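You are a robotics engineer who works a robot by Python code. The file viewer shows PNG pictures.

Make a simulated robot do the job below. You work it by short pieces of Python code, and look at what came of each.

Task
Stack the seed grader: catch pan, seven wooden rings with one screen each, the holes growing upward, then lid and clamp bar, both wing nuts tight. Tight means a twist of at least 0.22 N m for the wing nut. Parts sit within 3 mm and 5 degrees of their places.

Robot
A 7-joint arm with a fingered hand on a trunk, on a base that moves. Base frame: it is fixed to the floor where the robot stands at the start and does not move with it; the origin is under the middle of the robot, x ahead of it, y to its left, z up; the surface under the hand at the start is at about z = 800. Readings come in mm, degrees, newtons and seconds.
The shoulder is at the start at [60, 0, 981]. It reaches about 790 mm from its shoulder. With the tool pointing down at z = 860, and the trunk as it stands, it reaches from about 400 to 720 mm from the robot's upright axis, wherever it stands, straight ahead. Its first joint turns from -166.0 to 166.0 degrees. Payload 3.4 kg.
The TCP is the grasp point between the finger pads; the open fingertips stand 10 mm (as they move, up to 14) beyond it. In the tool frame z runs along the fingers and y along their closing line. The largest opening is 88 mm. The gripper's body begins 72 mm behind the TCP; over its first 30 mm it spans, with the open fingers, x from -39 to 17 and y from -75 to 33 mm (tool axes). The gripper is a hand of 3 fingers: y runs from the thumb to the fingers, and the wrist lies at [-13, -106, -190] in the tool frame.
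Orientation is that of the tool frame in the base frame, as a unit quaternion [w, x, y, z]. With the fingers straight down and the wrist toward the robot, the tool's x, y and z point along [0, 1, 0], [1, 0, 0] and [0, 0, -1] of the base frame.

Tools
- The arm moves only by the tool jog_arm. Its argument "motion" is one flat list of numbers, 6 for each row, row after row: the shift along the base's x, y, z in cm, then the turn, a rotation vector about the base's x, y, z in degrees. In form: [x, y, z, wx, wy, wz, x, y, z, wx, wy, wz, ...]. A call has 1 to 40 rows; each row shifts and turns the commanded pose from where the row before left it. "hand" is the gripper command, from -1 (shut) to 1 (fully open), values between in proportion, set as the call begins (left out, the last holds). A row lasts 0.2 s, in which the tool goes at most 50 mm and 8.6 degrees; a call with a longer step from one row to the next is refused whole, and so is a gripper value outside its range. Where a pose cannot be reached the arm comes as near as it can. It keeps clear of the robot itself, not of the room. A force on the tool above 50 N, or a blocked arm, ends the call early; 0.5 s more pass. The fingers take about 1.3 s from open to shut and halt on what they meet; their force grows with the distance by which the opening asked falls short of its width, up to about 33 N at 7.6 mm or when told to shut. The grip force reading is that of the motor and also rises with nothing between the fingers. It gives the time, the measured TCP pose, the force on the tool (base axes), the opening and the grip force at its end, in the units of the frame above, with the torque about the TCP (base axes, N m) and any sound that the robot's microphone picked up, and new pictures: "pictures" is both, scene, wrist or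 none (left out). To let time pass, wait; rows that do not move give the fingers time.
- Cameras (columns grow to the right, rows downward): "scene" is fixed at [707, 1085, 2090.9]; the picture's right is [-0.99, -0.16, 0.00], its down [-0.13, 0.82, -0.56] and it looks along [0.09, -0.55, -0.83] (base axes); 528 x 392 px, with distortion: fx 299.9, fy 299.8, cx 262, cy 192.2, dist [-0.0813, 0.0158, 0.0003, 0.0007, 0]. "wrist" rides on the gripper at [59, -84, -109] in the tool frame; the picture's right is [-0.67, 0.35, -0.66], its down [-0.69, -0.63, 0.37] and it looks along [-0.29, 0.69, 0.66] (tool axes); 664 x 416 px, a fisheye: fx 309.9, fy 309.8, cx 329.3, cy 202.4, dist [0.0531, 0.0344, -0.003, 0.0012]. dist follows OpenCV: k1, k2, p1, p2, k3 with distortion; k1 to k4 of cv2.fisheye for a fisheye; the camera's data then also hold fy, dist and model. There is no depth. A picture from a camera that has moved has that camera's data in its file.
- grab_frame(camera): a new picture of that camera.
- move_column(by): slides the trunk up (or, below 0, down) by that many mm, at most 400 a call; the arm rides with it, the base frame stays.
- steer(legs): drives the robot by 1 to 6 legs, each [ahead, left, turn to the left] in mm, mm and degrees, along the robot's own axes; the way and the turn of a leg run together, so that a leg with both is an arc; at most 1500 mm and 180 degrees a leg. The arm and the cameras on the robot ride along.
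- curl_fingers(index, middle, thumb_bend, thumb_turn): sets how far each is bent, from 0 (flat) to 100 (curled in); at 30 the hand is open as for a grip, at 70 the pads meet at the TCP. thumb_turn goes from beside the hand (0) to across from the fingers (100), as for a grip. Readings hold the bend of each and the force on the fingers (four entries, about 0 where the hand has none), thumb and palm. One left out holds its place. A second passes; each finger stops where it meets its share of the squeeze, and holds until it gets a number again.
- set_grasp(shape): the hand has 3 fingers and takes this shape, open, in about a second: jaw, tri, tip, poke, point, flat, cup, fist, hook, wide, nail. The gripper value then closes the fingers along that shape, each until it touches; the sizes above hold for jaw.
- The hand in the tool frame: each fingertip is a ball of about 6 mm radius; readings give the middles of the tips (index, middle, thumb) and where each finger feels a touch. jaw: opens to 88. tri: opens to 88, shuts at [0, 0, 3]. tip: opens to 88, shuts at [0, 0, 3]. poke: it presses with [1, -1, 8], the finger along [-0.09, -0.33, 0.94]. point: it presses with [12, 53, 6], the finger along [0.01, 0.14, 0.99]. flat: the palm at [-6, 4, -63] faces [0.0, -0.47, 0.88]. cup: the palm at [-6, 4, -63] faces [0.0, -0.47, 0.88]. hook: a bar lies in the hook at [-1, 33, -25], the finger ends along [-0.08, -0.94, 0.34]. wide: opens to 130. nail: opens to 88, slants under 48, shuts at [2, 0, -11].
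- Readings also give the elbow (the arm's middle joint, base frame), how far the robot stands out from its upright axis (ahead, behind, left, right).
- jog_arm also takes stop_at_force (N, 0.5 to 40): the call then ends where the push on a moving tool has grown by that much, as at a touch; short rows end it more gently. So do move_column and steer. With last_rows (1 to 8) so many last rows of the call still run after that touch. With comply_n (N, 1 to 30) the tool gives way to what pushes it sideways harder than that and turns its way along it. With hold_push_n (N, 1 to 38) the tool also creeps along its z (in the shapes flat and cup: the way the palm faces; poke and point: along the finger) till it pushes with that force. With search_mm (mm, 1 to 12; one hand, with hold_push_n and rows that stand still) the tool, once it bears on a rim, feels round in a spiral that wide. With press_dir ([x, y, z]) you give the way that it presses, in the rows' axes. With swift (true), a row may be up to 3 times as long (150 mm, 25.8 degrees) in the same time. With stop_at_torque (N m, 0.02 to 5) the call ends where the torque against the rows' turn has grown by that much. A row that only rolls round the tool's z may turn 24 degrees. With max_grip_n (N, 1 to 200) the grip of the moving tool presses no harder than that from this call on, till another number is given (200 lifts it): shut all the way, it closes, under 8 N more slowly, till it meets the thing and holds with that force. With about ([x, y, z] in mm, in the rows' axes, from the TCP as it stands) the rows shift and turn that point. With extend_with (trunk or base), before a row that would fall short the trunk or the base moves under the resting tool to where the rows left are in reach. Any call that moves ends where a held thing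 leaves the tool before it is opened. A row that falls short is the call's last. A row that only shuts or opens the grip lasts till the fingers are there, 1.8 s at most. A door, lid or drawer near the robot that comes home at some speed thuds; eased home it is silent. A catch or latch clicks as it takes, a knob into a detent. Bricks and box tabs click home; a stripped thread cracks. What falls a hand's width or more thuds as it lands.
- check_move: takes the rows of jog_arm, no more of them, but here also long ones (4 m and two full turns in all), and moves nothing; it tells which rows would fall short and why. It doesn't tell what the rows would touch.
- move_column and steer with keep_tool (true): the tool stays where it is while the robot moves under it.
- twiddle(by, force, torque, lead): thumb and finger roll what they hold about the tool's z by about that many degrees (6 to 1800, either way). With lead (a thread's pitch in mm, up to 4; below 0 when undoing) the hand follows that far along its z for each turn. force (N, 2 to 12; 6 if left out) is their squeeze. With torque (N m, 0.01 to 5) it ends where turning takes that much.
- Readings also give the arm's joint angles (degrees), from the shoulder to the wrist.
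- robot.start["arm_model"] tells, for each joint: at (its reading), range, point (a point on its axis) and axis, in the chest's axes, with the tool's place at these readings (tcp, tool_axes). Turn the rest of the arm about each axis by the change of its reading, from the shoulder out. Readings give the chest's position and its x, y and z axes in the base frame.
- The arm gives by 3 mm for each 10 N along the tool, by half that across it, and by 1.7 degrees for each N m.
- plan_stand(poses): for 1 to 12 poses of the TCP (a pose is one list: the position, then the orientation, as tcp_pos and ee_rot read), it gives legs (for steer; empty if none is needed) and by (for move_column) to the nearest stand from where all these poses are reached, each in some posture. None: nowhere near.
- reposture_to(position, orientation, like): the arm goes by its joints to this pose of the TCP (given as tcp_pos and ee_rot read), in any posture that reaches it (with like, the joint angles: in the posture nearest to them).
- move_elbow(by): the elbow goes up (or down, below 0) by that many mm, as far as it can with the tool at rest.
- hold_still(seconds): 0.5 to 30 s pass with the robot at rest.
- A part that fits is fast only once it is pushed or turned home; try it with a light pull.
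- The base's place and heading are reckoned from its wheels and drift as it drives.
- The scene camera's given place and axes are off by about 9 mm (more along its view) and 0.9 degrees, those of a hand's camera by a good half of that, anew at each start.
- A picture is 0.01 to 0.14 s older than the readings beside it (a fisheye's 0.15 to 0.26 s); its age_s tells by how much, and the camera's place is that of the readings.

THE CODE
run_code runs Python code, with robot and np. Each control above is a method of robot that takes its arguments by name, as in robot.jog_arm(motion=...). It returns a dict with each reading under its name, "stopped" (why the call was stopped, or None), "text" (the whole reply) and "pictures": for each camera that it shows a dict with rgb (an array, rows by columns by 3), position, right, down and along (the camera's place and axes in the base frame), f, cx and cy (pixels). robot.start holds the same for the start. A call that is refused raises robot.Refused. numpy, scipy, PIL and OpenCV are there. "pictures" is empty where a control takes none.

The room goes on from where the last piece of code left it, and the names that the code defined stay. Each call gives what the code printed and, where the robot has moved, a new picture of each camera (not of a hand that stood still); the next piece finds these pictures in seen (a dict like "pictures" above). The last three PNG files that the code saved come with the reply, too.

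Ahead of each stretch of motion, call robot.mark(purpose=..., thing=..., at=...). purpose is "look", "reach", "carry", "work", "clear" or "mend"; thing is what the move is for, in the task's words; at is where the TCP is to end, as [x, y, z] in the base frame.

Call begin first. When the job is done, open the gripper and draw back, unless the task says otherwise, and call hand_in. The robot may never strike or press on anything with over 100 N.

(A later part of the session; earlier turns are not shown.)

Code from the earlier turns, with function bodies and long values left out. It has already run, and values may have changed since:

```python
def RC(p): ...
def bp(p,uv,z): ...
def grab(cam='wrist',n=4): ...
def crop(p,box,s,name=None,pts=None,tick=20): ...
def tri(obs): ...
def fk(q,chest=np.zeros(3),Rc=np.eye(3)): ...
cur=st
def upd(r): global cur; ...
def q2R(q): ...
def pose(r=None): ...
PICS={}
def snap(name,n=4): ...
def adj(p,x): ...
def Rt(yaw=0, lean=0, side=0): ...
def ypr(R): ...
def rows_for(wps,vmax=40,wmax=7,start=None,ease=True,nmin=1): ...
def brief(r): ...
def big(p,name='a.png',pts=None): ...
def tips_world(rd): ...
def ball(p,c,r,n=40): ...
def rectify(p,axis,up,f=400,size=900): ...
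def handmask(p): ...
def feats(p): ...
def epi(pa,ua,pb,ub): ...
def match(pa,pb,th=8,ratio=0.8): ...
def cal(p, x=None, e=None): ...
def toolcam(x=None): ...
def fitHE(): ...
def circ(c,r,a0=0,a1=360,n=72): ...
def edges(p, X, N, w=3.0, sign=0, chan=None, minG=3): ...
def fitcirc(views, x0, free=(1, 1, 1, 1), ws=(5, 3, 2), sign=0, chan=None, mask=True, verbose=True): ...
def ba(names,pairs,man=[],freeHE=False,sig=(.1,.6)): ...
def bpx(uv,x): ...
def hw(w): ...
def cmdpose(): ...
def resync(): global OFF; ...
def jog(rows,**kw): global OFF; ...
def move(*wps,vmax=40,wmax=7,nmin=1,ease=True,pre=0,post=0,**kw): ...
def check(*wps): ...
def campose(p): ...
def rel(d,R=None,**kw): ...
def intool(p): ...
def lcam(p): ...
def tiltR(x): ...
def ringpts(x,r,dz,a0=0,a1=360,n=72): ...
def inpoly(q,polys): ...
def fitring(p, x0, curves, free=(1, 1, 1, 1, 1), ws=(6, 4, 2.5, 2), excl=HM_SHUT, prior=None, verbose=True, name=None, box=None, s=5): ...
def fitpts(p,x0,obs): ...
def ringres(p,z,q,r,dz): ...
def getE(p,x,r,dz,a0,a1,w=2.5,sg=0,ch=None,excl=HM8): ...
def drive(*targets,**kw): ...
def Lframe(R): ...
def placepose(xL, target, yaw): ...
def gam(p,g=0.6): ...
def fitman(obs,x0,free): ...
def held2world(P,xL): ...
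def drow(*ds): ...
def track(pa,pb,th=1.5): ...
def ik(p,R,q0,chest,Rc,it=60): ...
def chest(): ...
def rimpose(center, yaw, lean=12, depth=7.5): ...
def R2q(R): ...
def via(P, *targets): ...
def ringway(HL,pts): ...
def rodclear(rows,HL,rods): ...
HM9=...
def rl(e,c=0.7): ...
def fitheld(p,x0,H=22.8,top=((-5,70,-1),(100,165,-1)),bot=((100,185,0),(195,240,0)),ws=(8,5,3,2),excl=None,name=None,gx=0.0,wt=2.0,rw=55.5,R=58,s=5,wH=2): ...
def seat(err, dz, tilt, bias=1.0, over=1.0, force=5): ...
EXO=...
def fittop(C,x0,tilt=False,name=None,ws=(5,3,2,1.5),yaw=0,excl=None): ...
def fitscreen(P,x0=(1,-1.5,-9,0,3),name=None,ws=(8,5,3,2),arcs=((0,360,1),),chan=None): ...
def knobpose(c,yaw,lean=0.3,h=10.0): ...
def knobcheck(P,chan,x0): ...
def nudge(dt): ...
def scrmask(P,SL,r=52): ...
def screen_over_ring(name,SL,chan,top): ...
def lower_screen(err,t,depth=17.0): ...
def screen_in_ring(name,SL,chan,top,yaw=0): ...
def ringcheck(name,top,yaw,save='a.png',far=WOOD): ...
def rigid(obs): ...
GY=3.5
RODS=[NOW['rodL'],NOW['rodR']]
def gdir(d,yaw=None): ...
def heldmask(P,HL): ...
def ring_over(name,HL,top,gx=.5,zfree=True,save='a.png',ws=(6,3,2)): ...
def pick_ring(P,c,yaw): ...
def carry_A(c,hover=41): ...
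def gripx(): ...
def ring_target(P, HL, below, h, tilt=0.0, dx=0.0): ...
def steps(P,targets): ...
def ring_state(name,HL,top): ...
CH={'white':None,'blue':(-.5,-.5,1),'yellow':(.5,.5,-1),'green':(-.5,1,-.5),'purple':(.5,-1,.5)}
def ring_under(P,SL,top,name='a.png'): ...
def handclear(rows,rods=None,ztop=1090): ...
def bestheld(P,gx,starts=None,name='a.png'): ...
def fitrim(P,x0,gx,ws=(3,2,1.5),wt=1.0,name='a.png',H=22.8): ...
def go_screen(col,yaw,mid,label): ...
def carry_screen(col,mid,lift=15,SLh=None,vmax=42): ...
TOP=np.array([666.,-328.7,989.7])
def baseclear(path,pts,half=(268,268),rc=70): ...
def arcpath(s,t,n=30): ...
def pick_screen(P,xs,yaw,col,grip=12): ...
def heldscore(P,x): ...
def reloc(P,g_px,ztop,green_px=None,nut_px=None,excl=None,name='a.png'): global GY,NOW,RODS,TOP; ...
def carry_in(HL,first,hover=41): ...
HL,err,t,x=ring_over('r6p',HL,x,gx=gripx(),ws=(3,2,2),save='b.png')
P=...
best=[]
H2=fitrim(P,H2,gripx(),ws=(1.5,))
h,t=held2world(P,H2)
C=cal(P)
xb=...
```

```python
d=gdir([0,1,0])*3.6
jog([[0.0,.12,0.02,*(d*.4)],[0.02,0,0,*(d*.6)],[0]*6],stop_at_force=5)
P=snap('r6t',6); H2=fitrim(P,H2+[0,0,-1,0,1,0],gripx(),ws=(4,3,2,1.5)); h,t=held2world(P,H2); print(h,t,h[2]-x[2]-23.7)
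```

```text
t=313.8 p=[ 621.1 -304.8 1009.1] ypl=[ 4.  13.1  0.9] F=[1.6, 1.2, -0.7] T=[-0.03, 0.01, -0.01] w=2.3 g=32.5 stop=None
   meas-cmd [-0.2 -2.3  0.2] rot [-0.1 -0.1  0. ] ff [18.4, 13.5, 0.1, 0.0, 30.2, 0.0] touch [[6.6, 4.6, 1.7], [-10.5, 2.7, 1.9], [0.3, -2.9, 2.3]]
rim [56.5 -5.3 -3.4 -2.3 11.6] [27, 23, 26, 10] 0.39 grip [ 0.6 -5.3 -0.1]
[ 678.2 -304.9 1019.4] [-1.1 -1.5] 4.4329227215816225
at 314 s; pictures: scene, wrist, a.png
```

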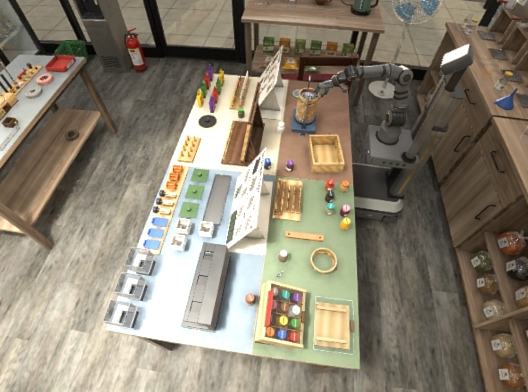

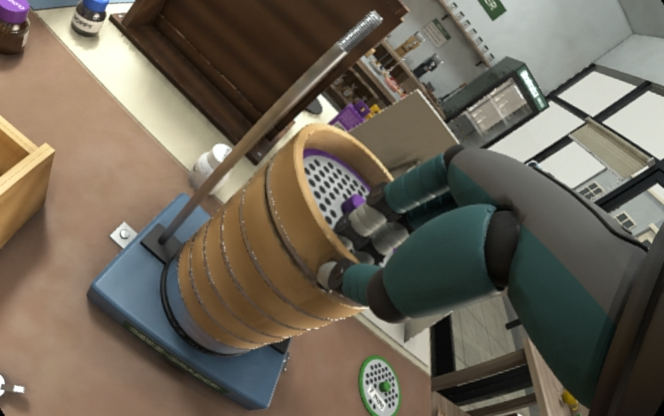

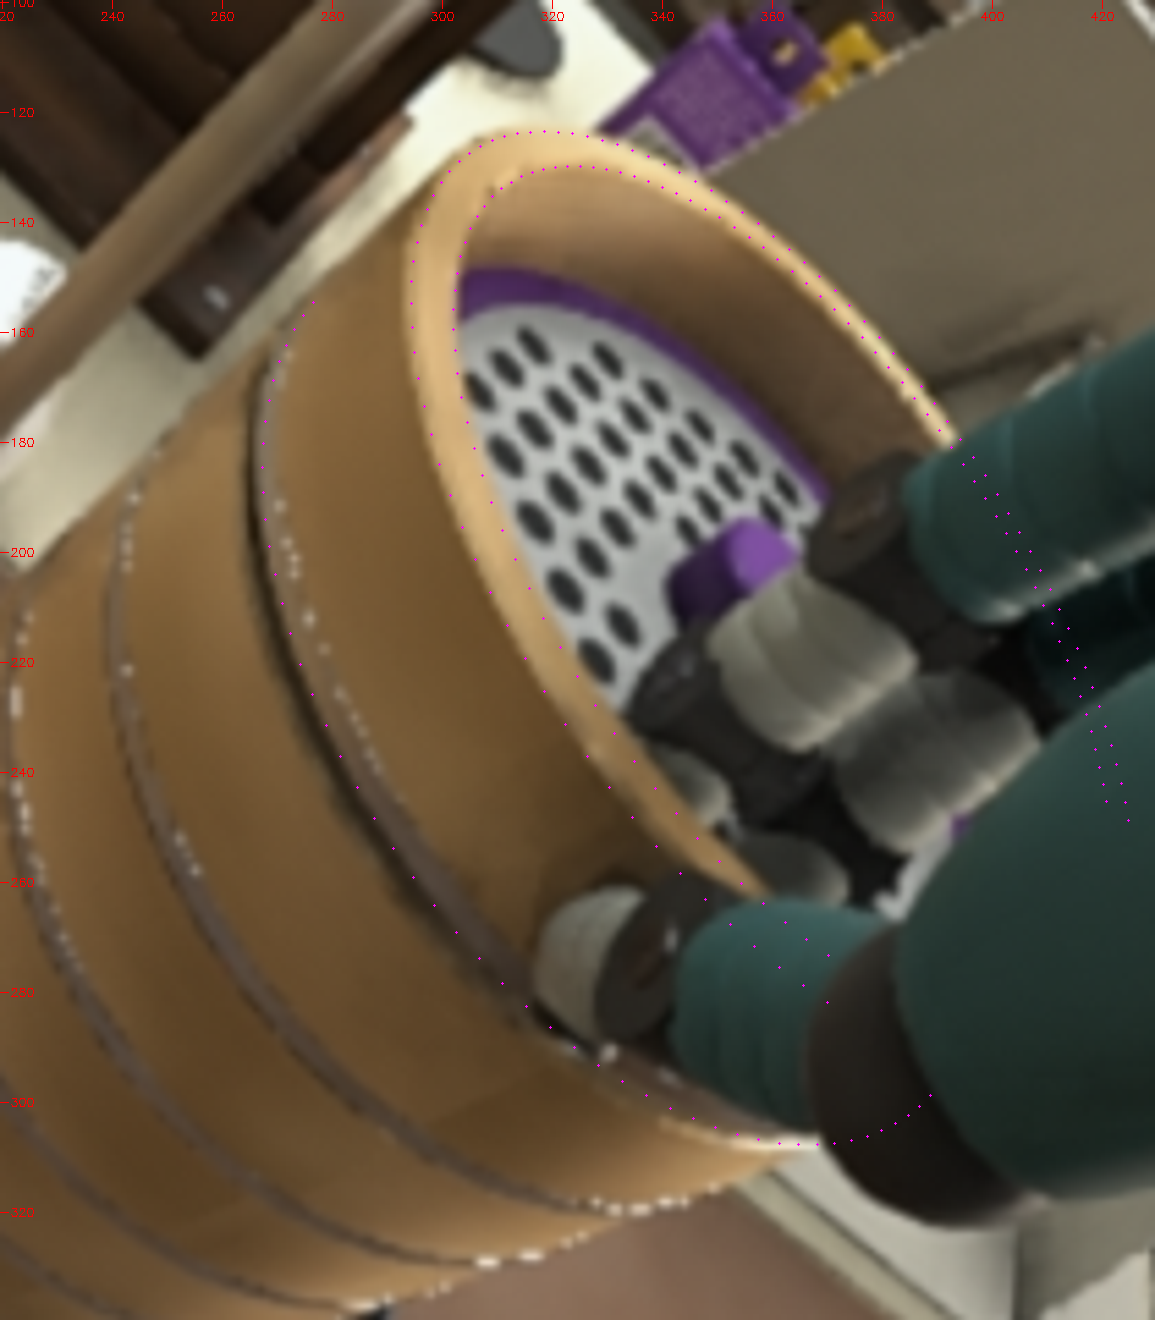

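```python
jog([[0,0,-.13,0,0,0],[0,0,-.12,0,0,0]],stop_at_force=4)
robot.mark(purpose='clear',thing='wooden ring 6',at=(cmdpose()[0]+[0,0,25]).tolist())
jog(np.vstack([np.zeros((2,6)),[[0,0,.5,0,0,0]]]),hand=hw(24))
P=snap('r6r',6); C=cal(P)
cv=[(58,0,-5,85,-1),(58,0,100,200,-1),(52.2,0,100,200,1)]
xr=fitring(C,[678.3,-305,1015,0,0],cv,free=(1,1,1,0,0),excl=EXO,ws=(4,3,2),name='a.png',box=(220,100,430,340))
```

```text
t=314.6 p=[ 623.5 -303.  1005.3] ypl=[ 4.  13.2  1. ] F=[2.0, -0.7, 0.1] T=[0.0, 0.03, -0.01] w=2.3 g=32.9 stop=None
   meas-cmd [ 2.2 -0.5 -1.1] rot [-0.  -0.2  0. ] ff [18.5, 13.8, 0.0, 0.0, 30.4, 0.1] touch [[6.0, 4.5, 1.9], [-10.0, 2.5, 1.7], [0.7, -2.3, 2.2]]
t=316.7 p=[ 620.3 -303.2 1012.5] ypl=[ 4.  13.2  1. ] F=[-0.9, 1.0, 0.5] T=[0.02, -0.01, 0.0] w=25.9 g=0.1 stop=None
   meas-cmd [-1.  -0.7  1.1] rot [-0.  -0.2  0. ] ff [0.0, 0.0, 0.0, 0.0, 0.0, 0.0] touch None
ring [ 678.9 -304.2 1014.6    0.     0. ] n [21, 38, 21] mad 0.36
at 317 s; pictures: scene, wrist, a.png
```

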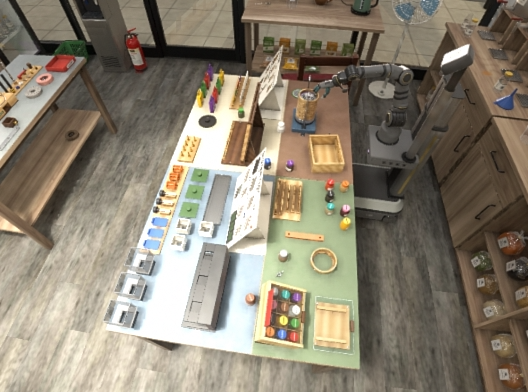

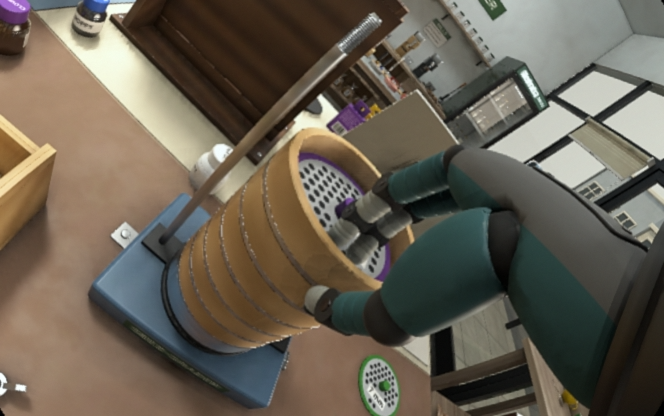

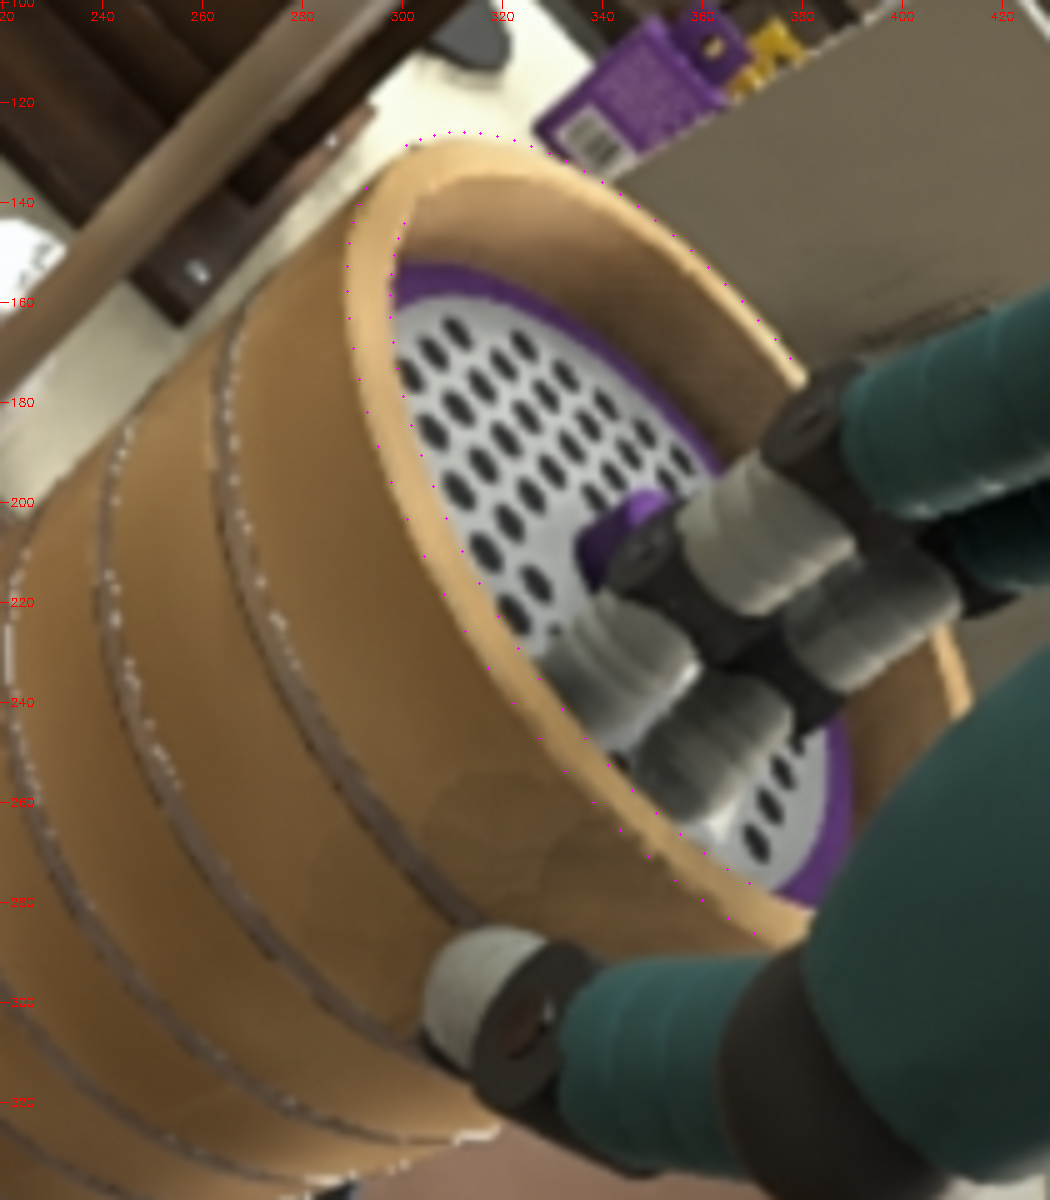

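```python
TOP=np.array([678.4,-304.8,1014.4])
p,R=cmdpose(); bx,by,bh=cur['robot x, y, heading']
trav=np.r_[bx,by,0]+gdir([425,45,1035],bh)
wp=[(p+[0,0,17],R),(p+gdir([-25,0,28]),Rt(GY,11)),(trav,Rt(bh+3,8))]
r=check(*wp)
if 'every row' in r['text']:
    move(*wp,vmax=42)
    robot.mark(purpose='reach',thing='wooden ring 7',at=[425,592,822])
    drive((20,440,4.0)); upd(robot.hold_still(seconds=0.5))
    P=snap('t5',6); big(P,'a.png')
```

```text
every row is in reach
fingertips at the last pose, as now bent (base frame): [[518.0, -312.0, 1034.0], [520.0, -326.0, 1034.0], [482.0, -321.0, 1030.0]]
t=318.3 p=[ 499.5 -317.6 1033.9] ypl=[5.4 8.3 0.1] F=[1.3, 0.4, 0.5] T=[0.01, -0.01, -0.03] w=25.9 g=0.2 stop=None
   meas-cmd [-1.2 -0.5 -0.9] rot [ 0.1 -0.3  0.1] ff [0.0, 0.0, 0.1, 0.0, 0.1, 0.0] touch None
[[-12.2, 822.6, 1.6]]
t=322.6 p=[ 435.   558.3 1032.8] ypl=[ 8.2  8.1 -0.1] F=[-0.4, 0.4, -0.3] T=[-0.01, -0.01, -0.03] w=25.9 g=0.1 stop=None
   base [15.8, 471.2, 5.1] [471.0, 270.0, 268.0, 279.0] [-70.7, -34.8, -38.3, 106.1, -44.8, 62.9, 33.5]
at 323 s; pictures: scene, wrist, a.png
```

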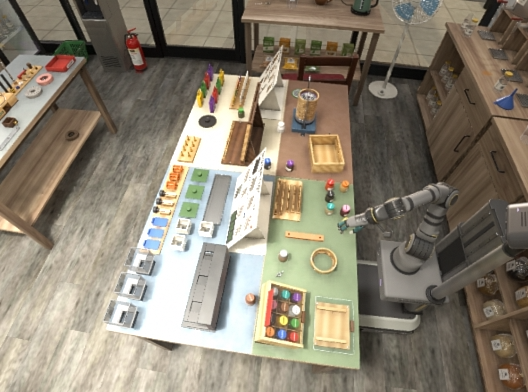

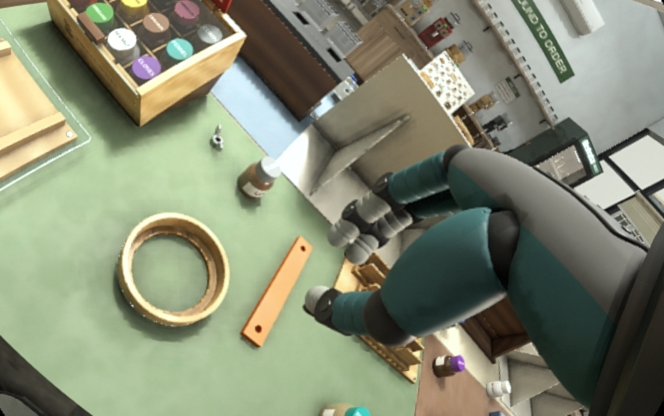

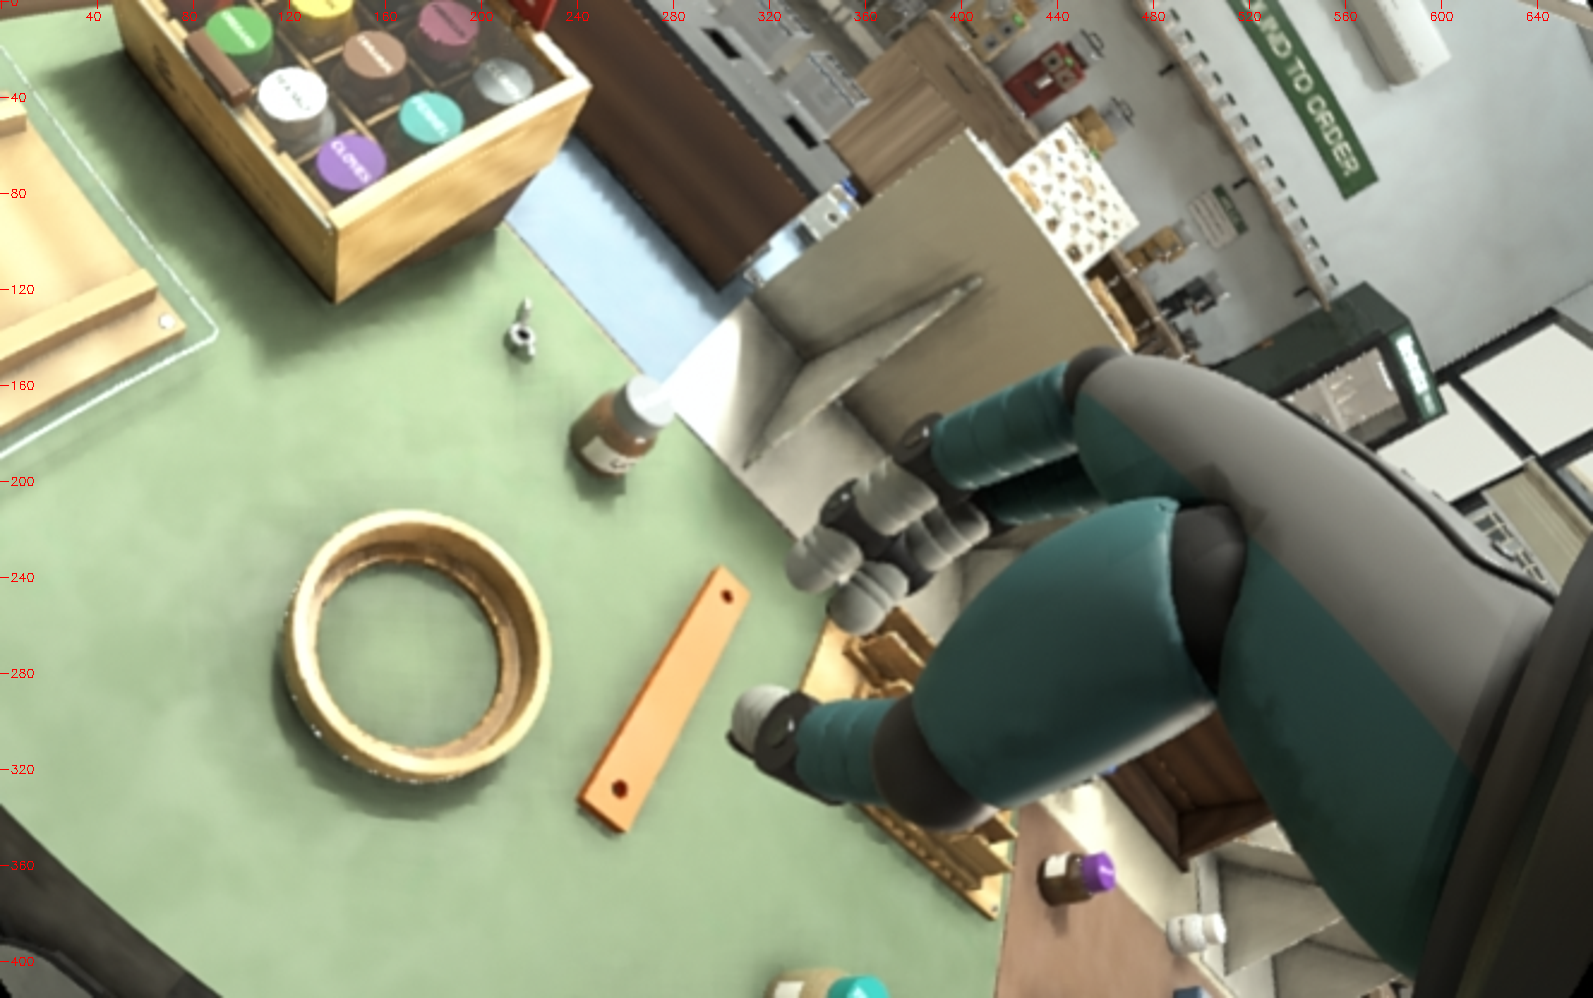

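```python
C=cal(P); g=bp(C,[[174,269]],829)
x=fitring(C,[*g,0,0],[(58,0,0,360,0),(52.2,0,-90,90,1)],free=(1,1,1,0,0),excl=EXO,ws=(4,3,2),name='b.png'); cB=x[:3].copy()
print('bar holes',bp(C,[[258,328.5],[302.7,248.2]],808),'nut',bp(C,[[217.3,139]],810))
cB[2]=np.clip(cB[2],827,831)
YB=10; gp,gR=rimpose(cB,YB,12,9)
wp=[(gp+[0,-8,80],Rt(YB,11)),(gp+[0,0,20],gR)]
r=check(*wp,gp)
if 'every row' in r['text']:
    robot.mark(purpose='reach',thing='wooden ring 7',at=gp.tolist())
    move(*wp,vmax=42,post=1); print(cur['joint angles'])
    P,c=ringcheck('B7',cB,YB,far=None); print(c)
```

```text
ring [477.8 602.2 828.3   0.    0. ] n [119, 31] mad 0.62
bar holes [[511.  484.4 808. ]
 [659.2 497.7 808. ]] nut [665.9 702.2 810. ]
every row is in reach
fingertips at the last pose, as now bent (base frame): [[439.0, 600.0, 824.0], [442.0, 587.0, 824.0], [404.0, 589.0, 817.0]]
t=324.9 p=[420.8 592.6 843.8] ypl=[10.  11.9  0.3] F=[-0.6, 1.0, 0.7] T=[-0.02, -0.01, 0.04] w=25.9 g=0.0 stop=None
   meas-cmd [-1.7 -0.8  1.7] rot [0.2 0.1 0.1] ff [0.0, 0.0, 0.0, 0.1, 0.1, 0.0] touch None
[-55.5, -27.1, -34.8, 142.5, -70.4, 25.3, 69.3]
ring [485.9 598.2 825.4   0.    0. ] n [35, 13] mad 0.34
[485.9 598.2 825.4]
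at 325 s; pictures: scene, wrist, b.png, a.png
```

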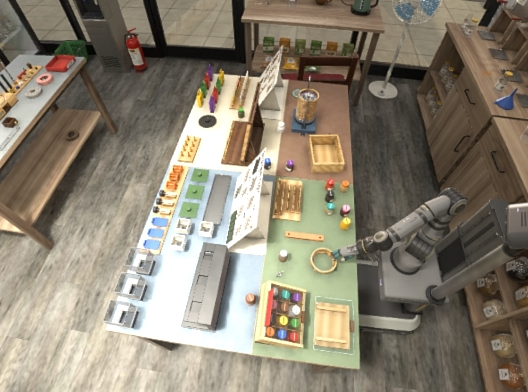

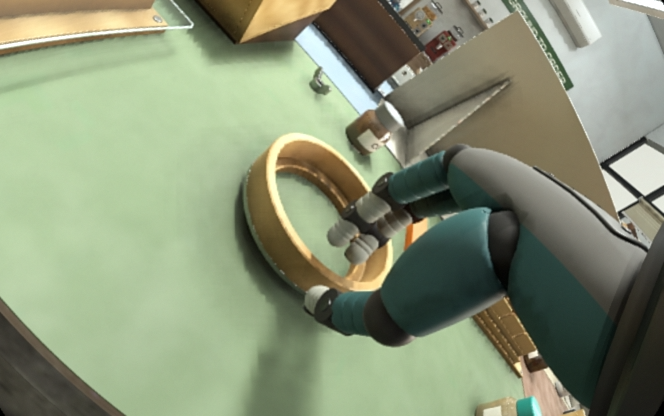

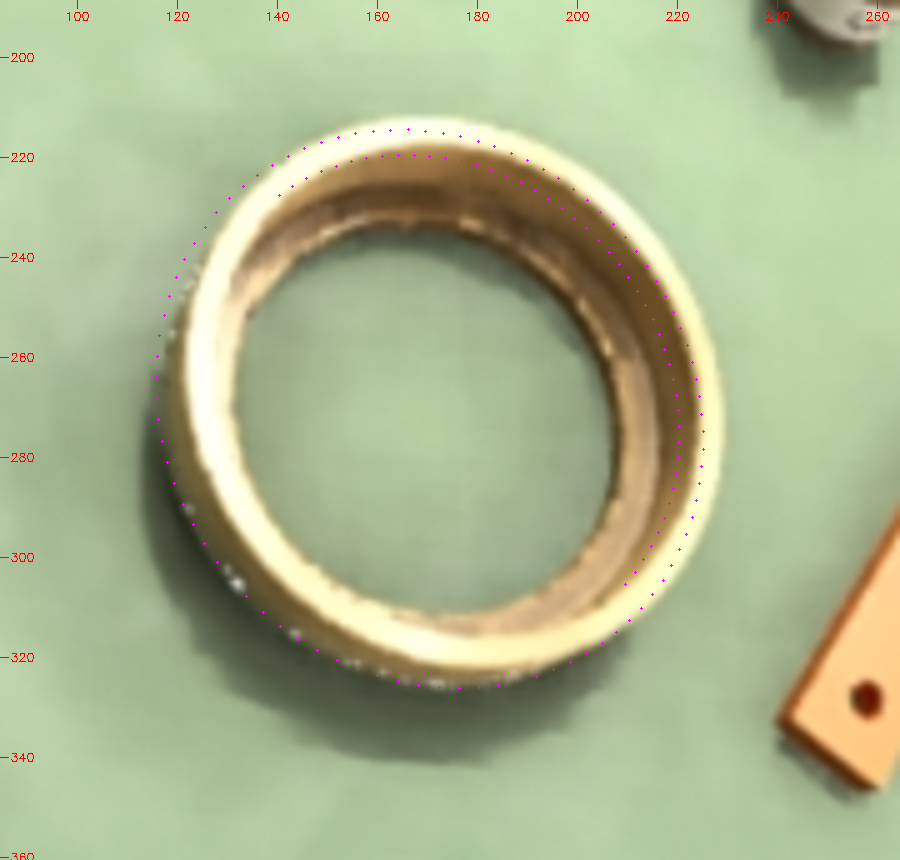

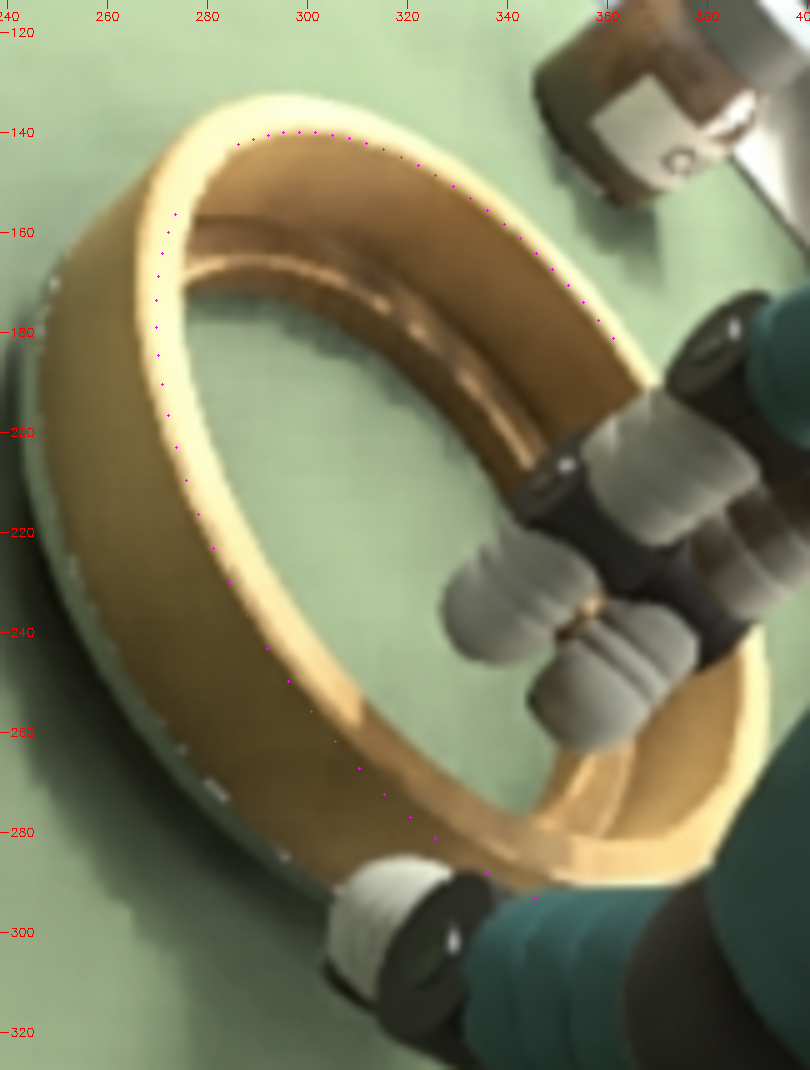

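```python
C=cal(P)
def startfit(C,px,z,r=58):
    q=bp(C,px,z); A=np.c_[2*q[:,:2],np.ones(len(q))]; s=np.linalg.lstsq(A,(q[:,:2]**2).sum(1),rcond=None)[0]; print('start',s[:2],np.sqrt(s[2]+s[0]**2+s[1]**2)); return np.r_[s[:2],z]
g=startfit(C,[[297,132],[266,165],[275,208],[311,262],[392,252],[345,162]],829)
def fitloose(C,g,yaw,excl,name='a.png',ws=(3,2,1.5)):
    cv=[(58,0,-10+yaw,85+yaw,-1),(58,0,100+yaw,190+yaw,-1),(52.2,0,-5+yaw,175+yaw,1),(58,0,-110+yaw,-60+yaw,-1),(52.2,0,-130+yaw,-60+yaw,1)]
    x=fitring(C,[*g,0,0],cv,free=(1,1,0,0,0),excl=excl,ws=(4,3),verbose=False)
    return fitring(C,x,cv,free=(1,1,1,0,0),excl=excl,ws=ws,name=name)[:3]
c=fitloose(C,g,YB,EXO)
```

```text
start [482.3 603. ] 56.791501461762046
ring [484.5 602.9 828.3   0.    0. ] n [38, 35, 71, 0, 4] mad 0.29
at 325 s; pictures: a.png
```

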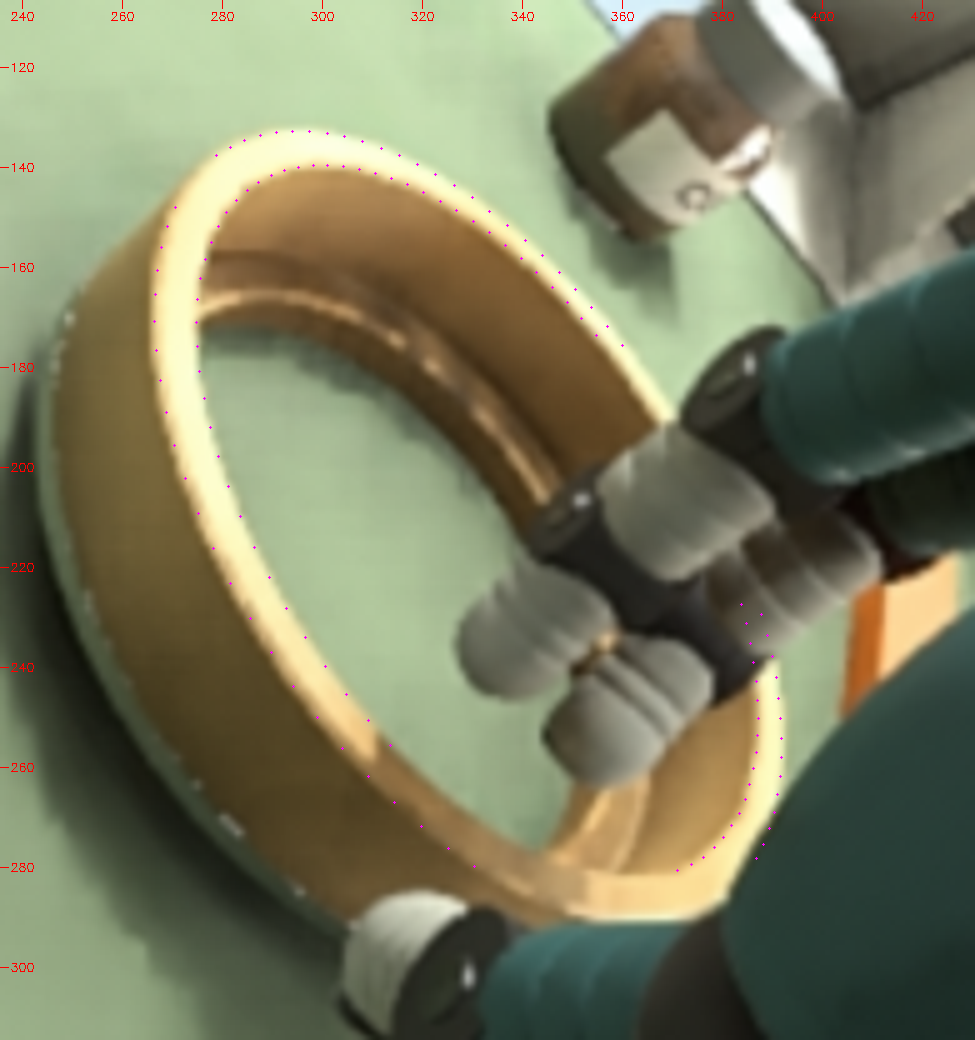

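```python
ok=pick_ring(P,c,YB); print(ok)
if ok:
    robot.mark(purpose='carry',thing='wooden ring 7',at=[622,-308,1032])
    p,R=cmdpose(); bx,by,bh=cur['robot x, y, heading']
    trav=np.r_[bx,by,0]+gdir([415,45,1070],bh)
    wp=[(p+[0,0,14],R),(p+[0,-8,70],R),(trav,Rt(bh,12.5))]
    r=check(*wp)
    if 'every row' in r['text']:
        r=move(*wp,vmax=42); print(cur['joint angles'])
        if not r['stopped'] and cur['finger forces'][4]>20:
            drive((92,-355,4.0)); upd(robot.hold_still(seconds=0.5))
            P=snap('t6',6); big(P,'b.png')
            ST=[(56,y,dz-55*np.sin(np.radians(ry))+8,rx,ry) for y in (-5,-1,4) for ry in (11,14) for dz in (-4,-1,3) for rx in (-3,1)]
            HL=bestheld(P,gripx(),starts=ST); print(held2world(P,HL))
```

```text
t=326.0 p=[431.1 596.  822. ] ypl=[ 9.8 11.9  0.3] F=[0.2, -0.2, 0.0] T=[0.0, 0.05, 0.02] w=25.9 g=0.0 stop=None
   meas-cmd [0.9 0.  1. ] rot [ 0.3  0.1 -0.1] ff [0.0, 0.1, 0.1, 0.1, 0.0, 0.1] touch None
t=327.8 p=[430.5 595.  821.3] ypl=[10.  11.9  0.3] F=[-0.1, 0.6, 0.4] T=[-0.04, 0.02, -0.01] w=0.0 g=33.0 stop=None
   meas-cmd [ 0.3 -1.   0.3] rot [0.2 0.1 0.1] ff [19.8, 11.2, 0.1, 0.0, 30.8, 0.0] touch [[5.1, 1.9, 2.9], [-8.1, 2.6, 1.8], [0.0, -3.5, 1.3]]
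True
every row is in reach
fingertips at the last pose, as now bent (base frame): [[433.0, 557.0, 1068.0], [434.0, 543.0, 1068.0], [421.0, 552.0, 1066.0]]
t=330.0 p=[ 427.9  551.8 1069. ] ypl=[ 5.4 12.3 -0.2] F=[-0.4, 0.1, -0.1] T=[0.04, 0.07, 0.02] w=0.0 g=32.7 stop=None
   meas-cmd [ 0.2 -0.6 -0.4] rot [-0.2  0.2  0.2] ff [19.7, 10.8, 0.0, 0.0, 30.5, 0.1] touch [[5.6, 3.4, 3.0], [-7.9, 1.2, 3.1], [0.9, -4.6, 1.7]]
[-65.8, -34.5, -32.1, 103.0, -45.3, 64.8, 35.1]
[[7.0, -827.7, -1.2]]
t=334.4 p=[ 501.8 -280.4 1069. ] ypl=[ 3.4 12.3 -0.2] F=[0.5, 0.7, -0.4] T=[0.01, 0.02, -0.03] w=0.0 g=33.5 stop=None
   base [87.4, -343.2, 3.4] [450.0, 270.0, 266.0, 272.0] [-65.7, -34.4, -32.1, 103.1, -45.4, 64.8, 35.2]
124 [ 55.   -3.1  -2.7   0.3  12.7 -22.8]
123 [ 55.   -3.1  -2.7   0.3  12.7 -22.7]
123 [ 55.   -3.1  -2.7   0.3  12.7 -22.7]
123 [ 55.   -3.1  -2.7   0.3  12.7 -22.7]
122 [ 55.   -3.1  -2.7   0.3  12.7 -22.7]
(array([ 556.5, -281. , 1078. ]), array([0.1, 0.5]))
at 335 s; pictures: scene, wrist, b.png, a.png
```

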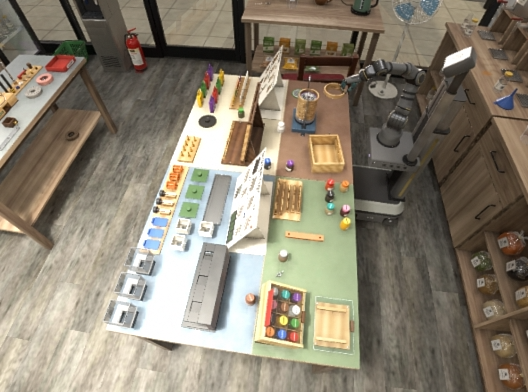

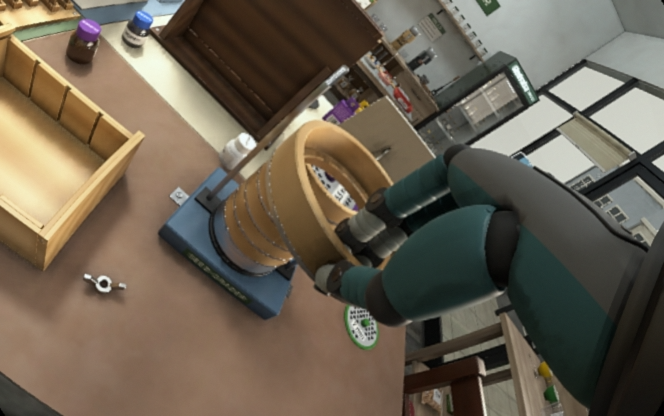

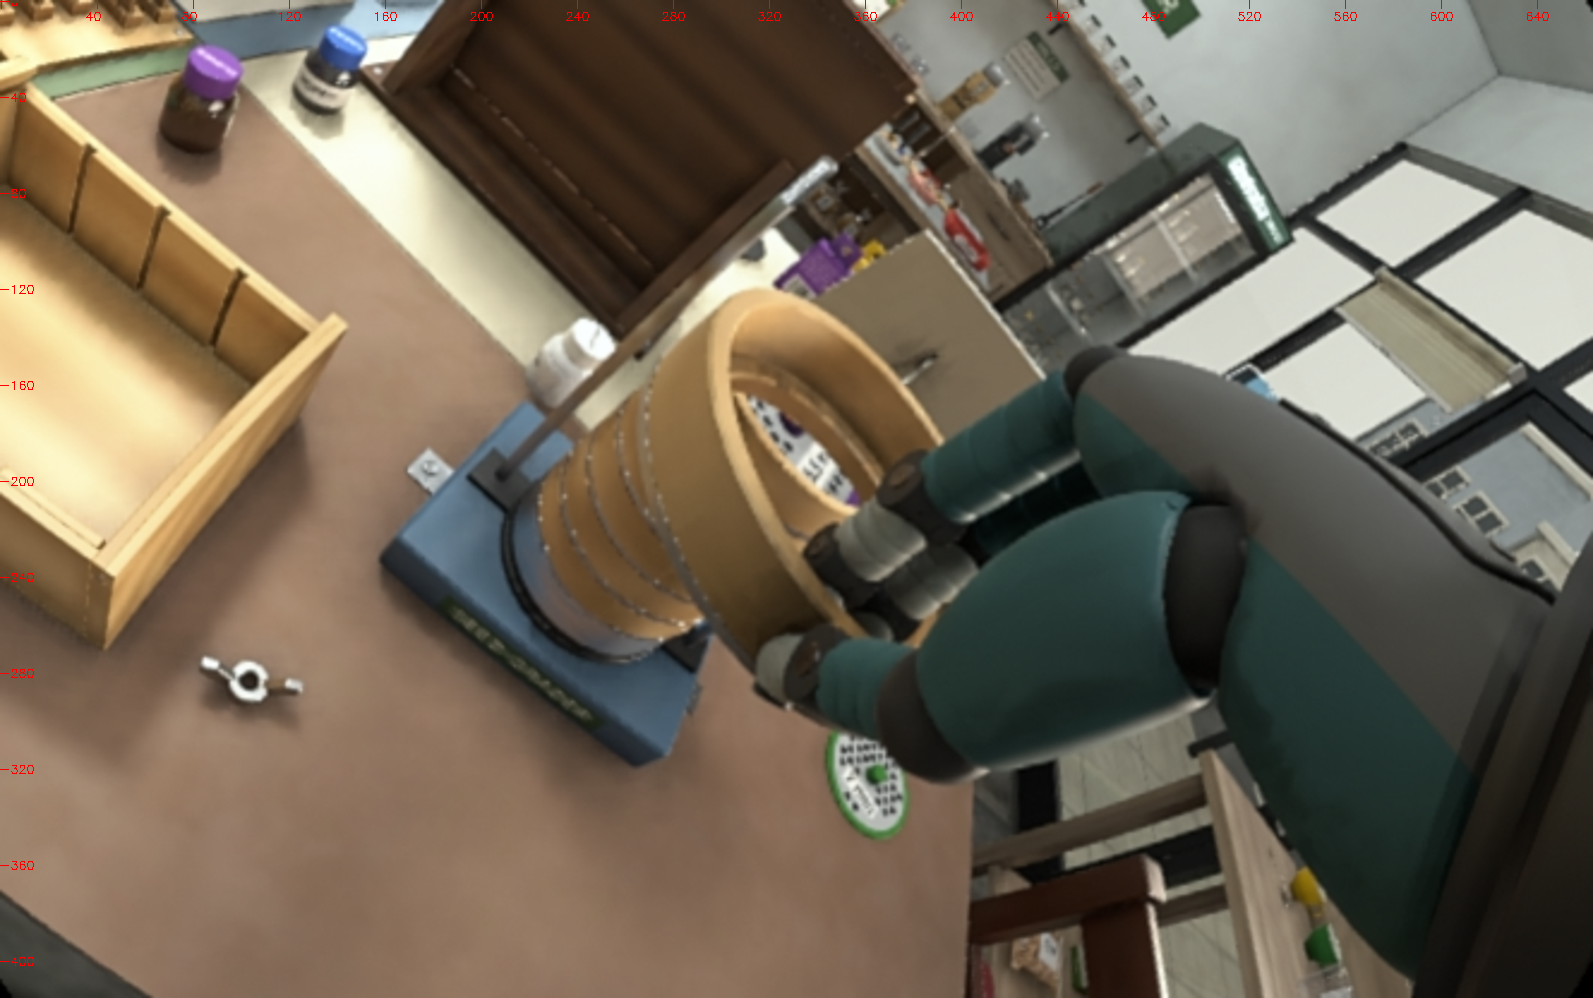

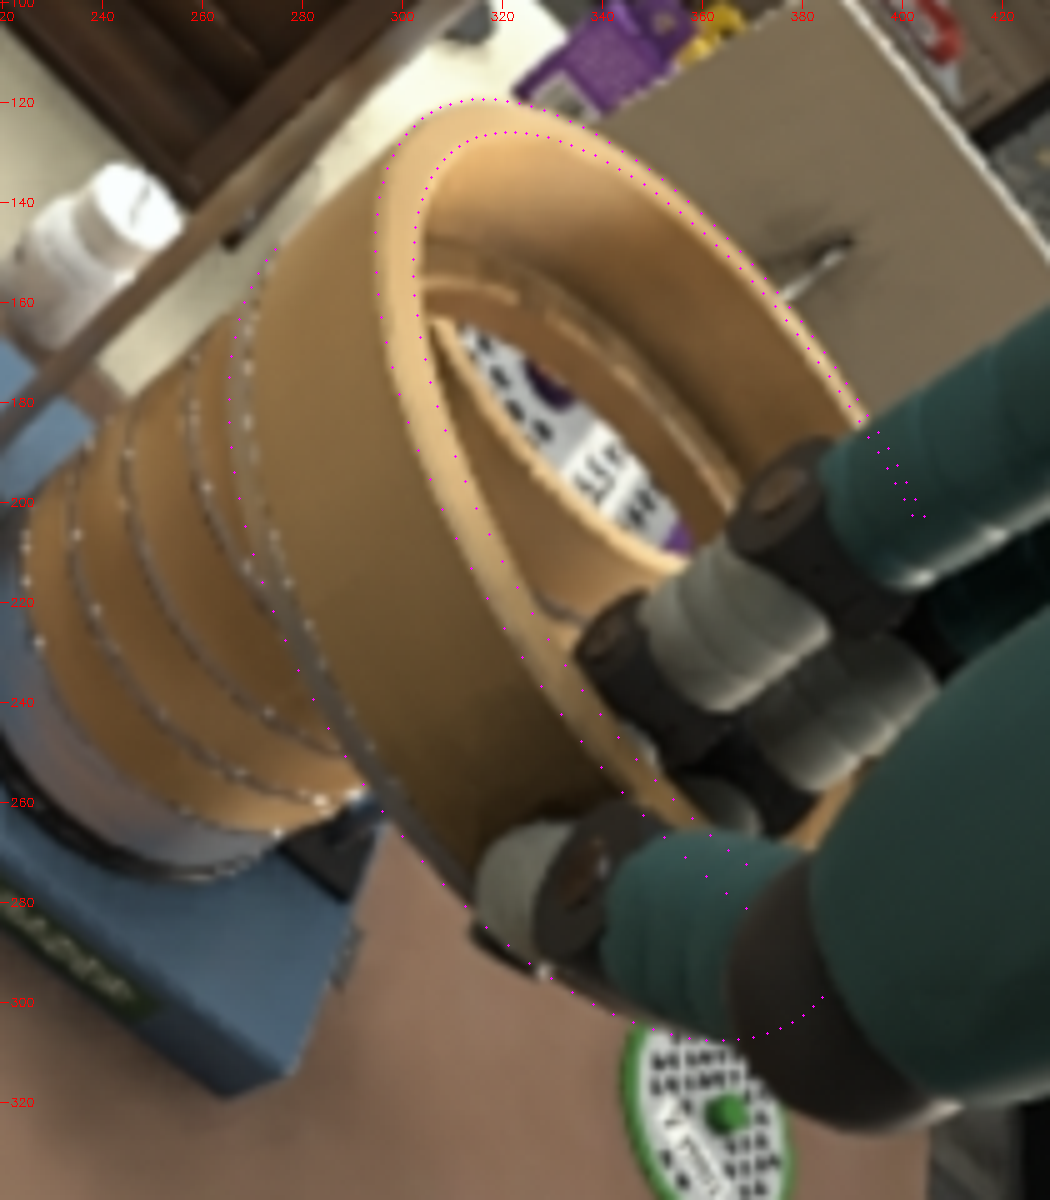

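```python
MAP={'G':TOP[:2].copy(),'green':np.array([749.8,-587.4]),'nut':np.array([509.9,-215.2])}; GY0=GY
C=cal(P); ex=heldmask(P,HL)+HM9
g=bp(C,[[361,322]],803.4); y=fitring(C,[*g,0,0],[(44,0,0,360,1,CH['green'])],free=(1,1,0,0,0),excl=ex,ws=(6,4,2))
nut=bp(C,[[103.5,283.5]],810)
N1,th=rigid({'green':y[:2],'nut':nut[:2]}); print(N1,th)
cv=[(58,-23.9*k,120,215,0) for k in (3,4,5,6)]
x=fitring(C,[*N1['G'],1014.4,0,0],cv,free=(1,1,0,0,0),excl=ex,ws=(3,2),name='a.png',box=(190,140,380,290))
x2=fitring(C,[*N1['G'],1014.4,0,0],[(58,0,160,205,-1),(52.2,0,160,205,1)],free=(1,1,0,0,0),excl=[],ws=(3,2),name='b.png',box=(280,140,380,240),s=8,prior=(np.r_[N1['G'],1014.4,0,0],np.array([3,3,1,1,1])))
print('rodL foot',bp(C,[[210,196]],846))
```

```text
ring [ 767.8 -568.3  803.4    0.     0. ] n [90] mad 0.15
turn 0.79 res [[-0.5, 0.8], [0.5, -0.8]]
{'G': array([ 692. , -285.9]), 'green': array([ 767.3, -567.5]), 'nut': array([ 522.3, -198.6])} 0.788885485672516
ring [ 694.2 -284.8 1014.4    0.     0. ] n [15, 35, 32, 37] mad 0.73
ring [ 690.4 -283.3 1014.4    0.     0. ] n [18, 11] mad 0.26
rodL foot [ 689.1 -210.4  846. ]
at 335 s; pictures: a.png, b.png
```

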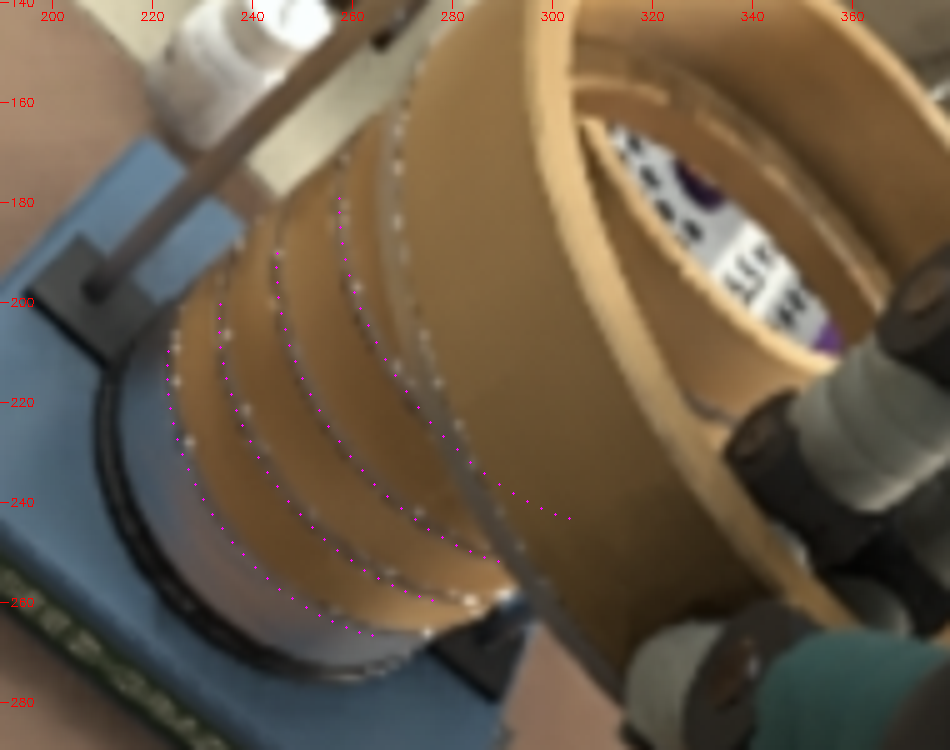

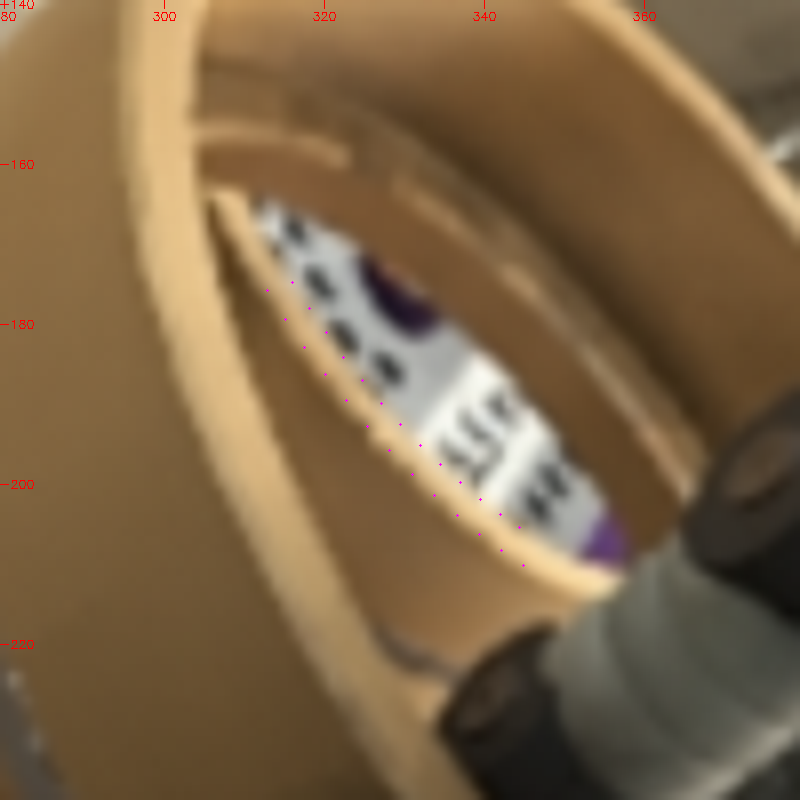

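```python
NOW=N1; GY=GY0+th; TOP=np.array([691.5,-284.3,1014.6]); RODS=[TOP[:2]+gdir([0,s*75.5,0])[:2] for s in (1,-1)]; print(GY,RODS)
robot.mark(purpose='carry',thing='wooden ring 7',at=(TOP+gdir([-55,0,15])).tolist())
if carry_in(HL,[]):
    HL,err,t,x=ring_over('r7o',HL,TOP,gx=gripx(),ws=(4,3,2)); P=PICS['r7o']
```

```text
4.91363749196529 [array([ 685. , -209.1]), array([ 698. , -359.5])]
5 13.499999999999787 55.4755762824745
every row is in reach
fingertips at the last pose, as now bent (base frame): [[642.0, -281.0, 1045.0], [642.0, -296.0, 1045.0], [630.0, -286.0, 1043.0]]
t=336.5 p=[ 636.4 -284.4 1049.8] ypl=[ 4.8 12.4 -0.3] F=[0.5, 0.2, -0.5] T=[-0.03, 0.0, -0.03] w=0.0 g=33.3 stop=None
   meas-cmd [-0.7  1.4  3.7] rot [-0.   0.2 -0.1] ff [20.0, 12.1, 0.1, 0.0, 31.8, 0.0] touch [[5.1, 2.4, 3.3], [-10.1, 0.6, 1.4], [-0.1, -4.4, 2.3]]
[-107.3, -14.9, -90.5, 81.4, -28.2, 50.2, 16.8]
held [ 54.9  -2.8  -2.8   0.4  12.7 -22.9] grip [-1.  -2.8  1.6] 50 35 mad 0.15 rms 0.39
ring [ 691.6 -284.2 1014.8    0.     0. ] n [1, 47] mad 0.21
held [ 691.5 -283.8 1057.9] [0.1 0.4] below [ 691.6 -284.2 1014.8] err [  0.1  -0.3 -19.4]
at 337 s; pictures: scene, wrist, a.png
```

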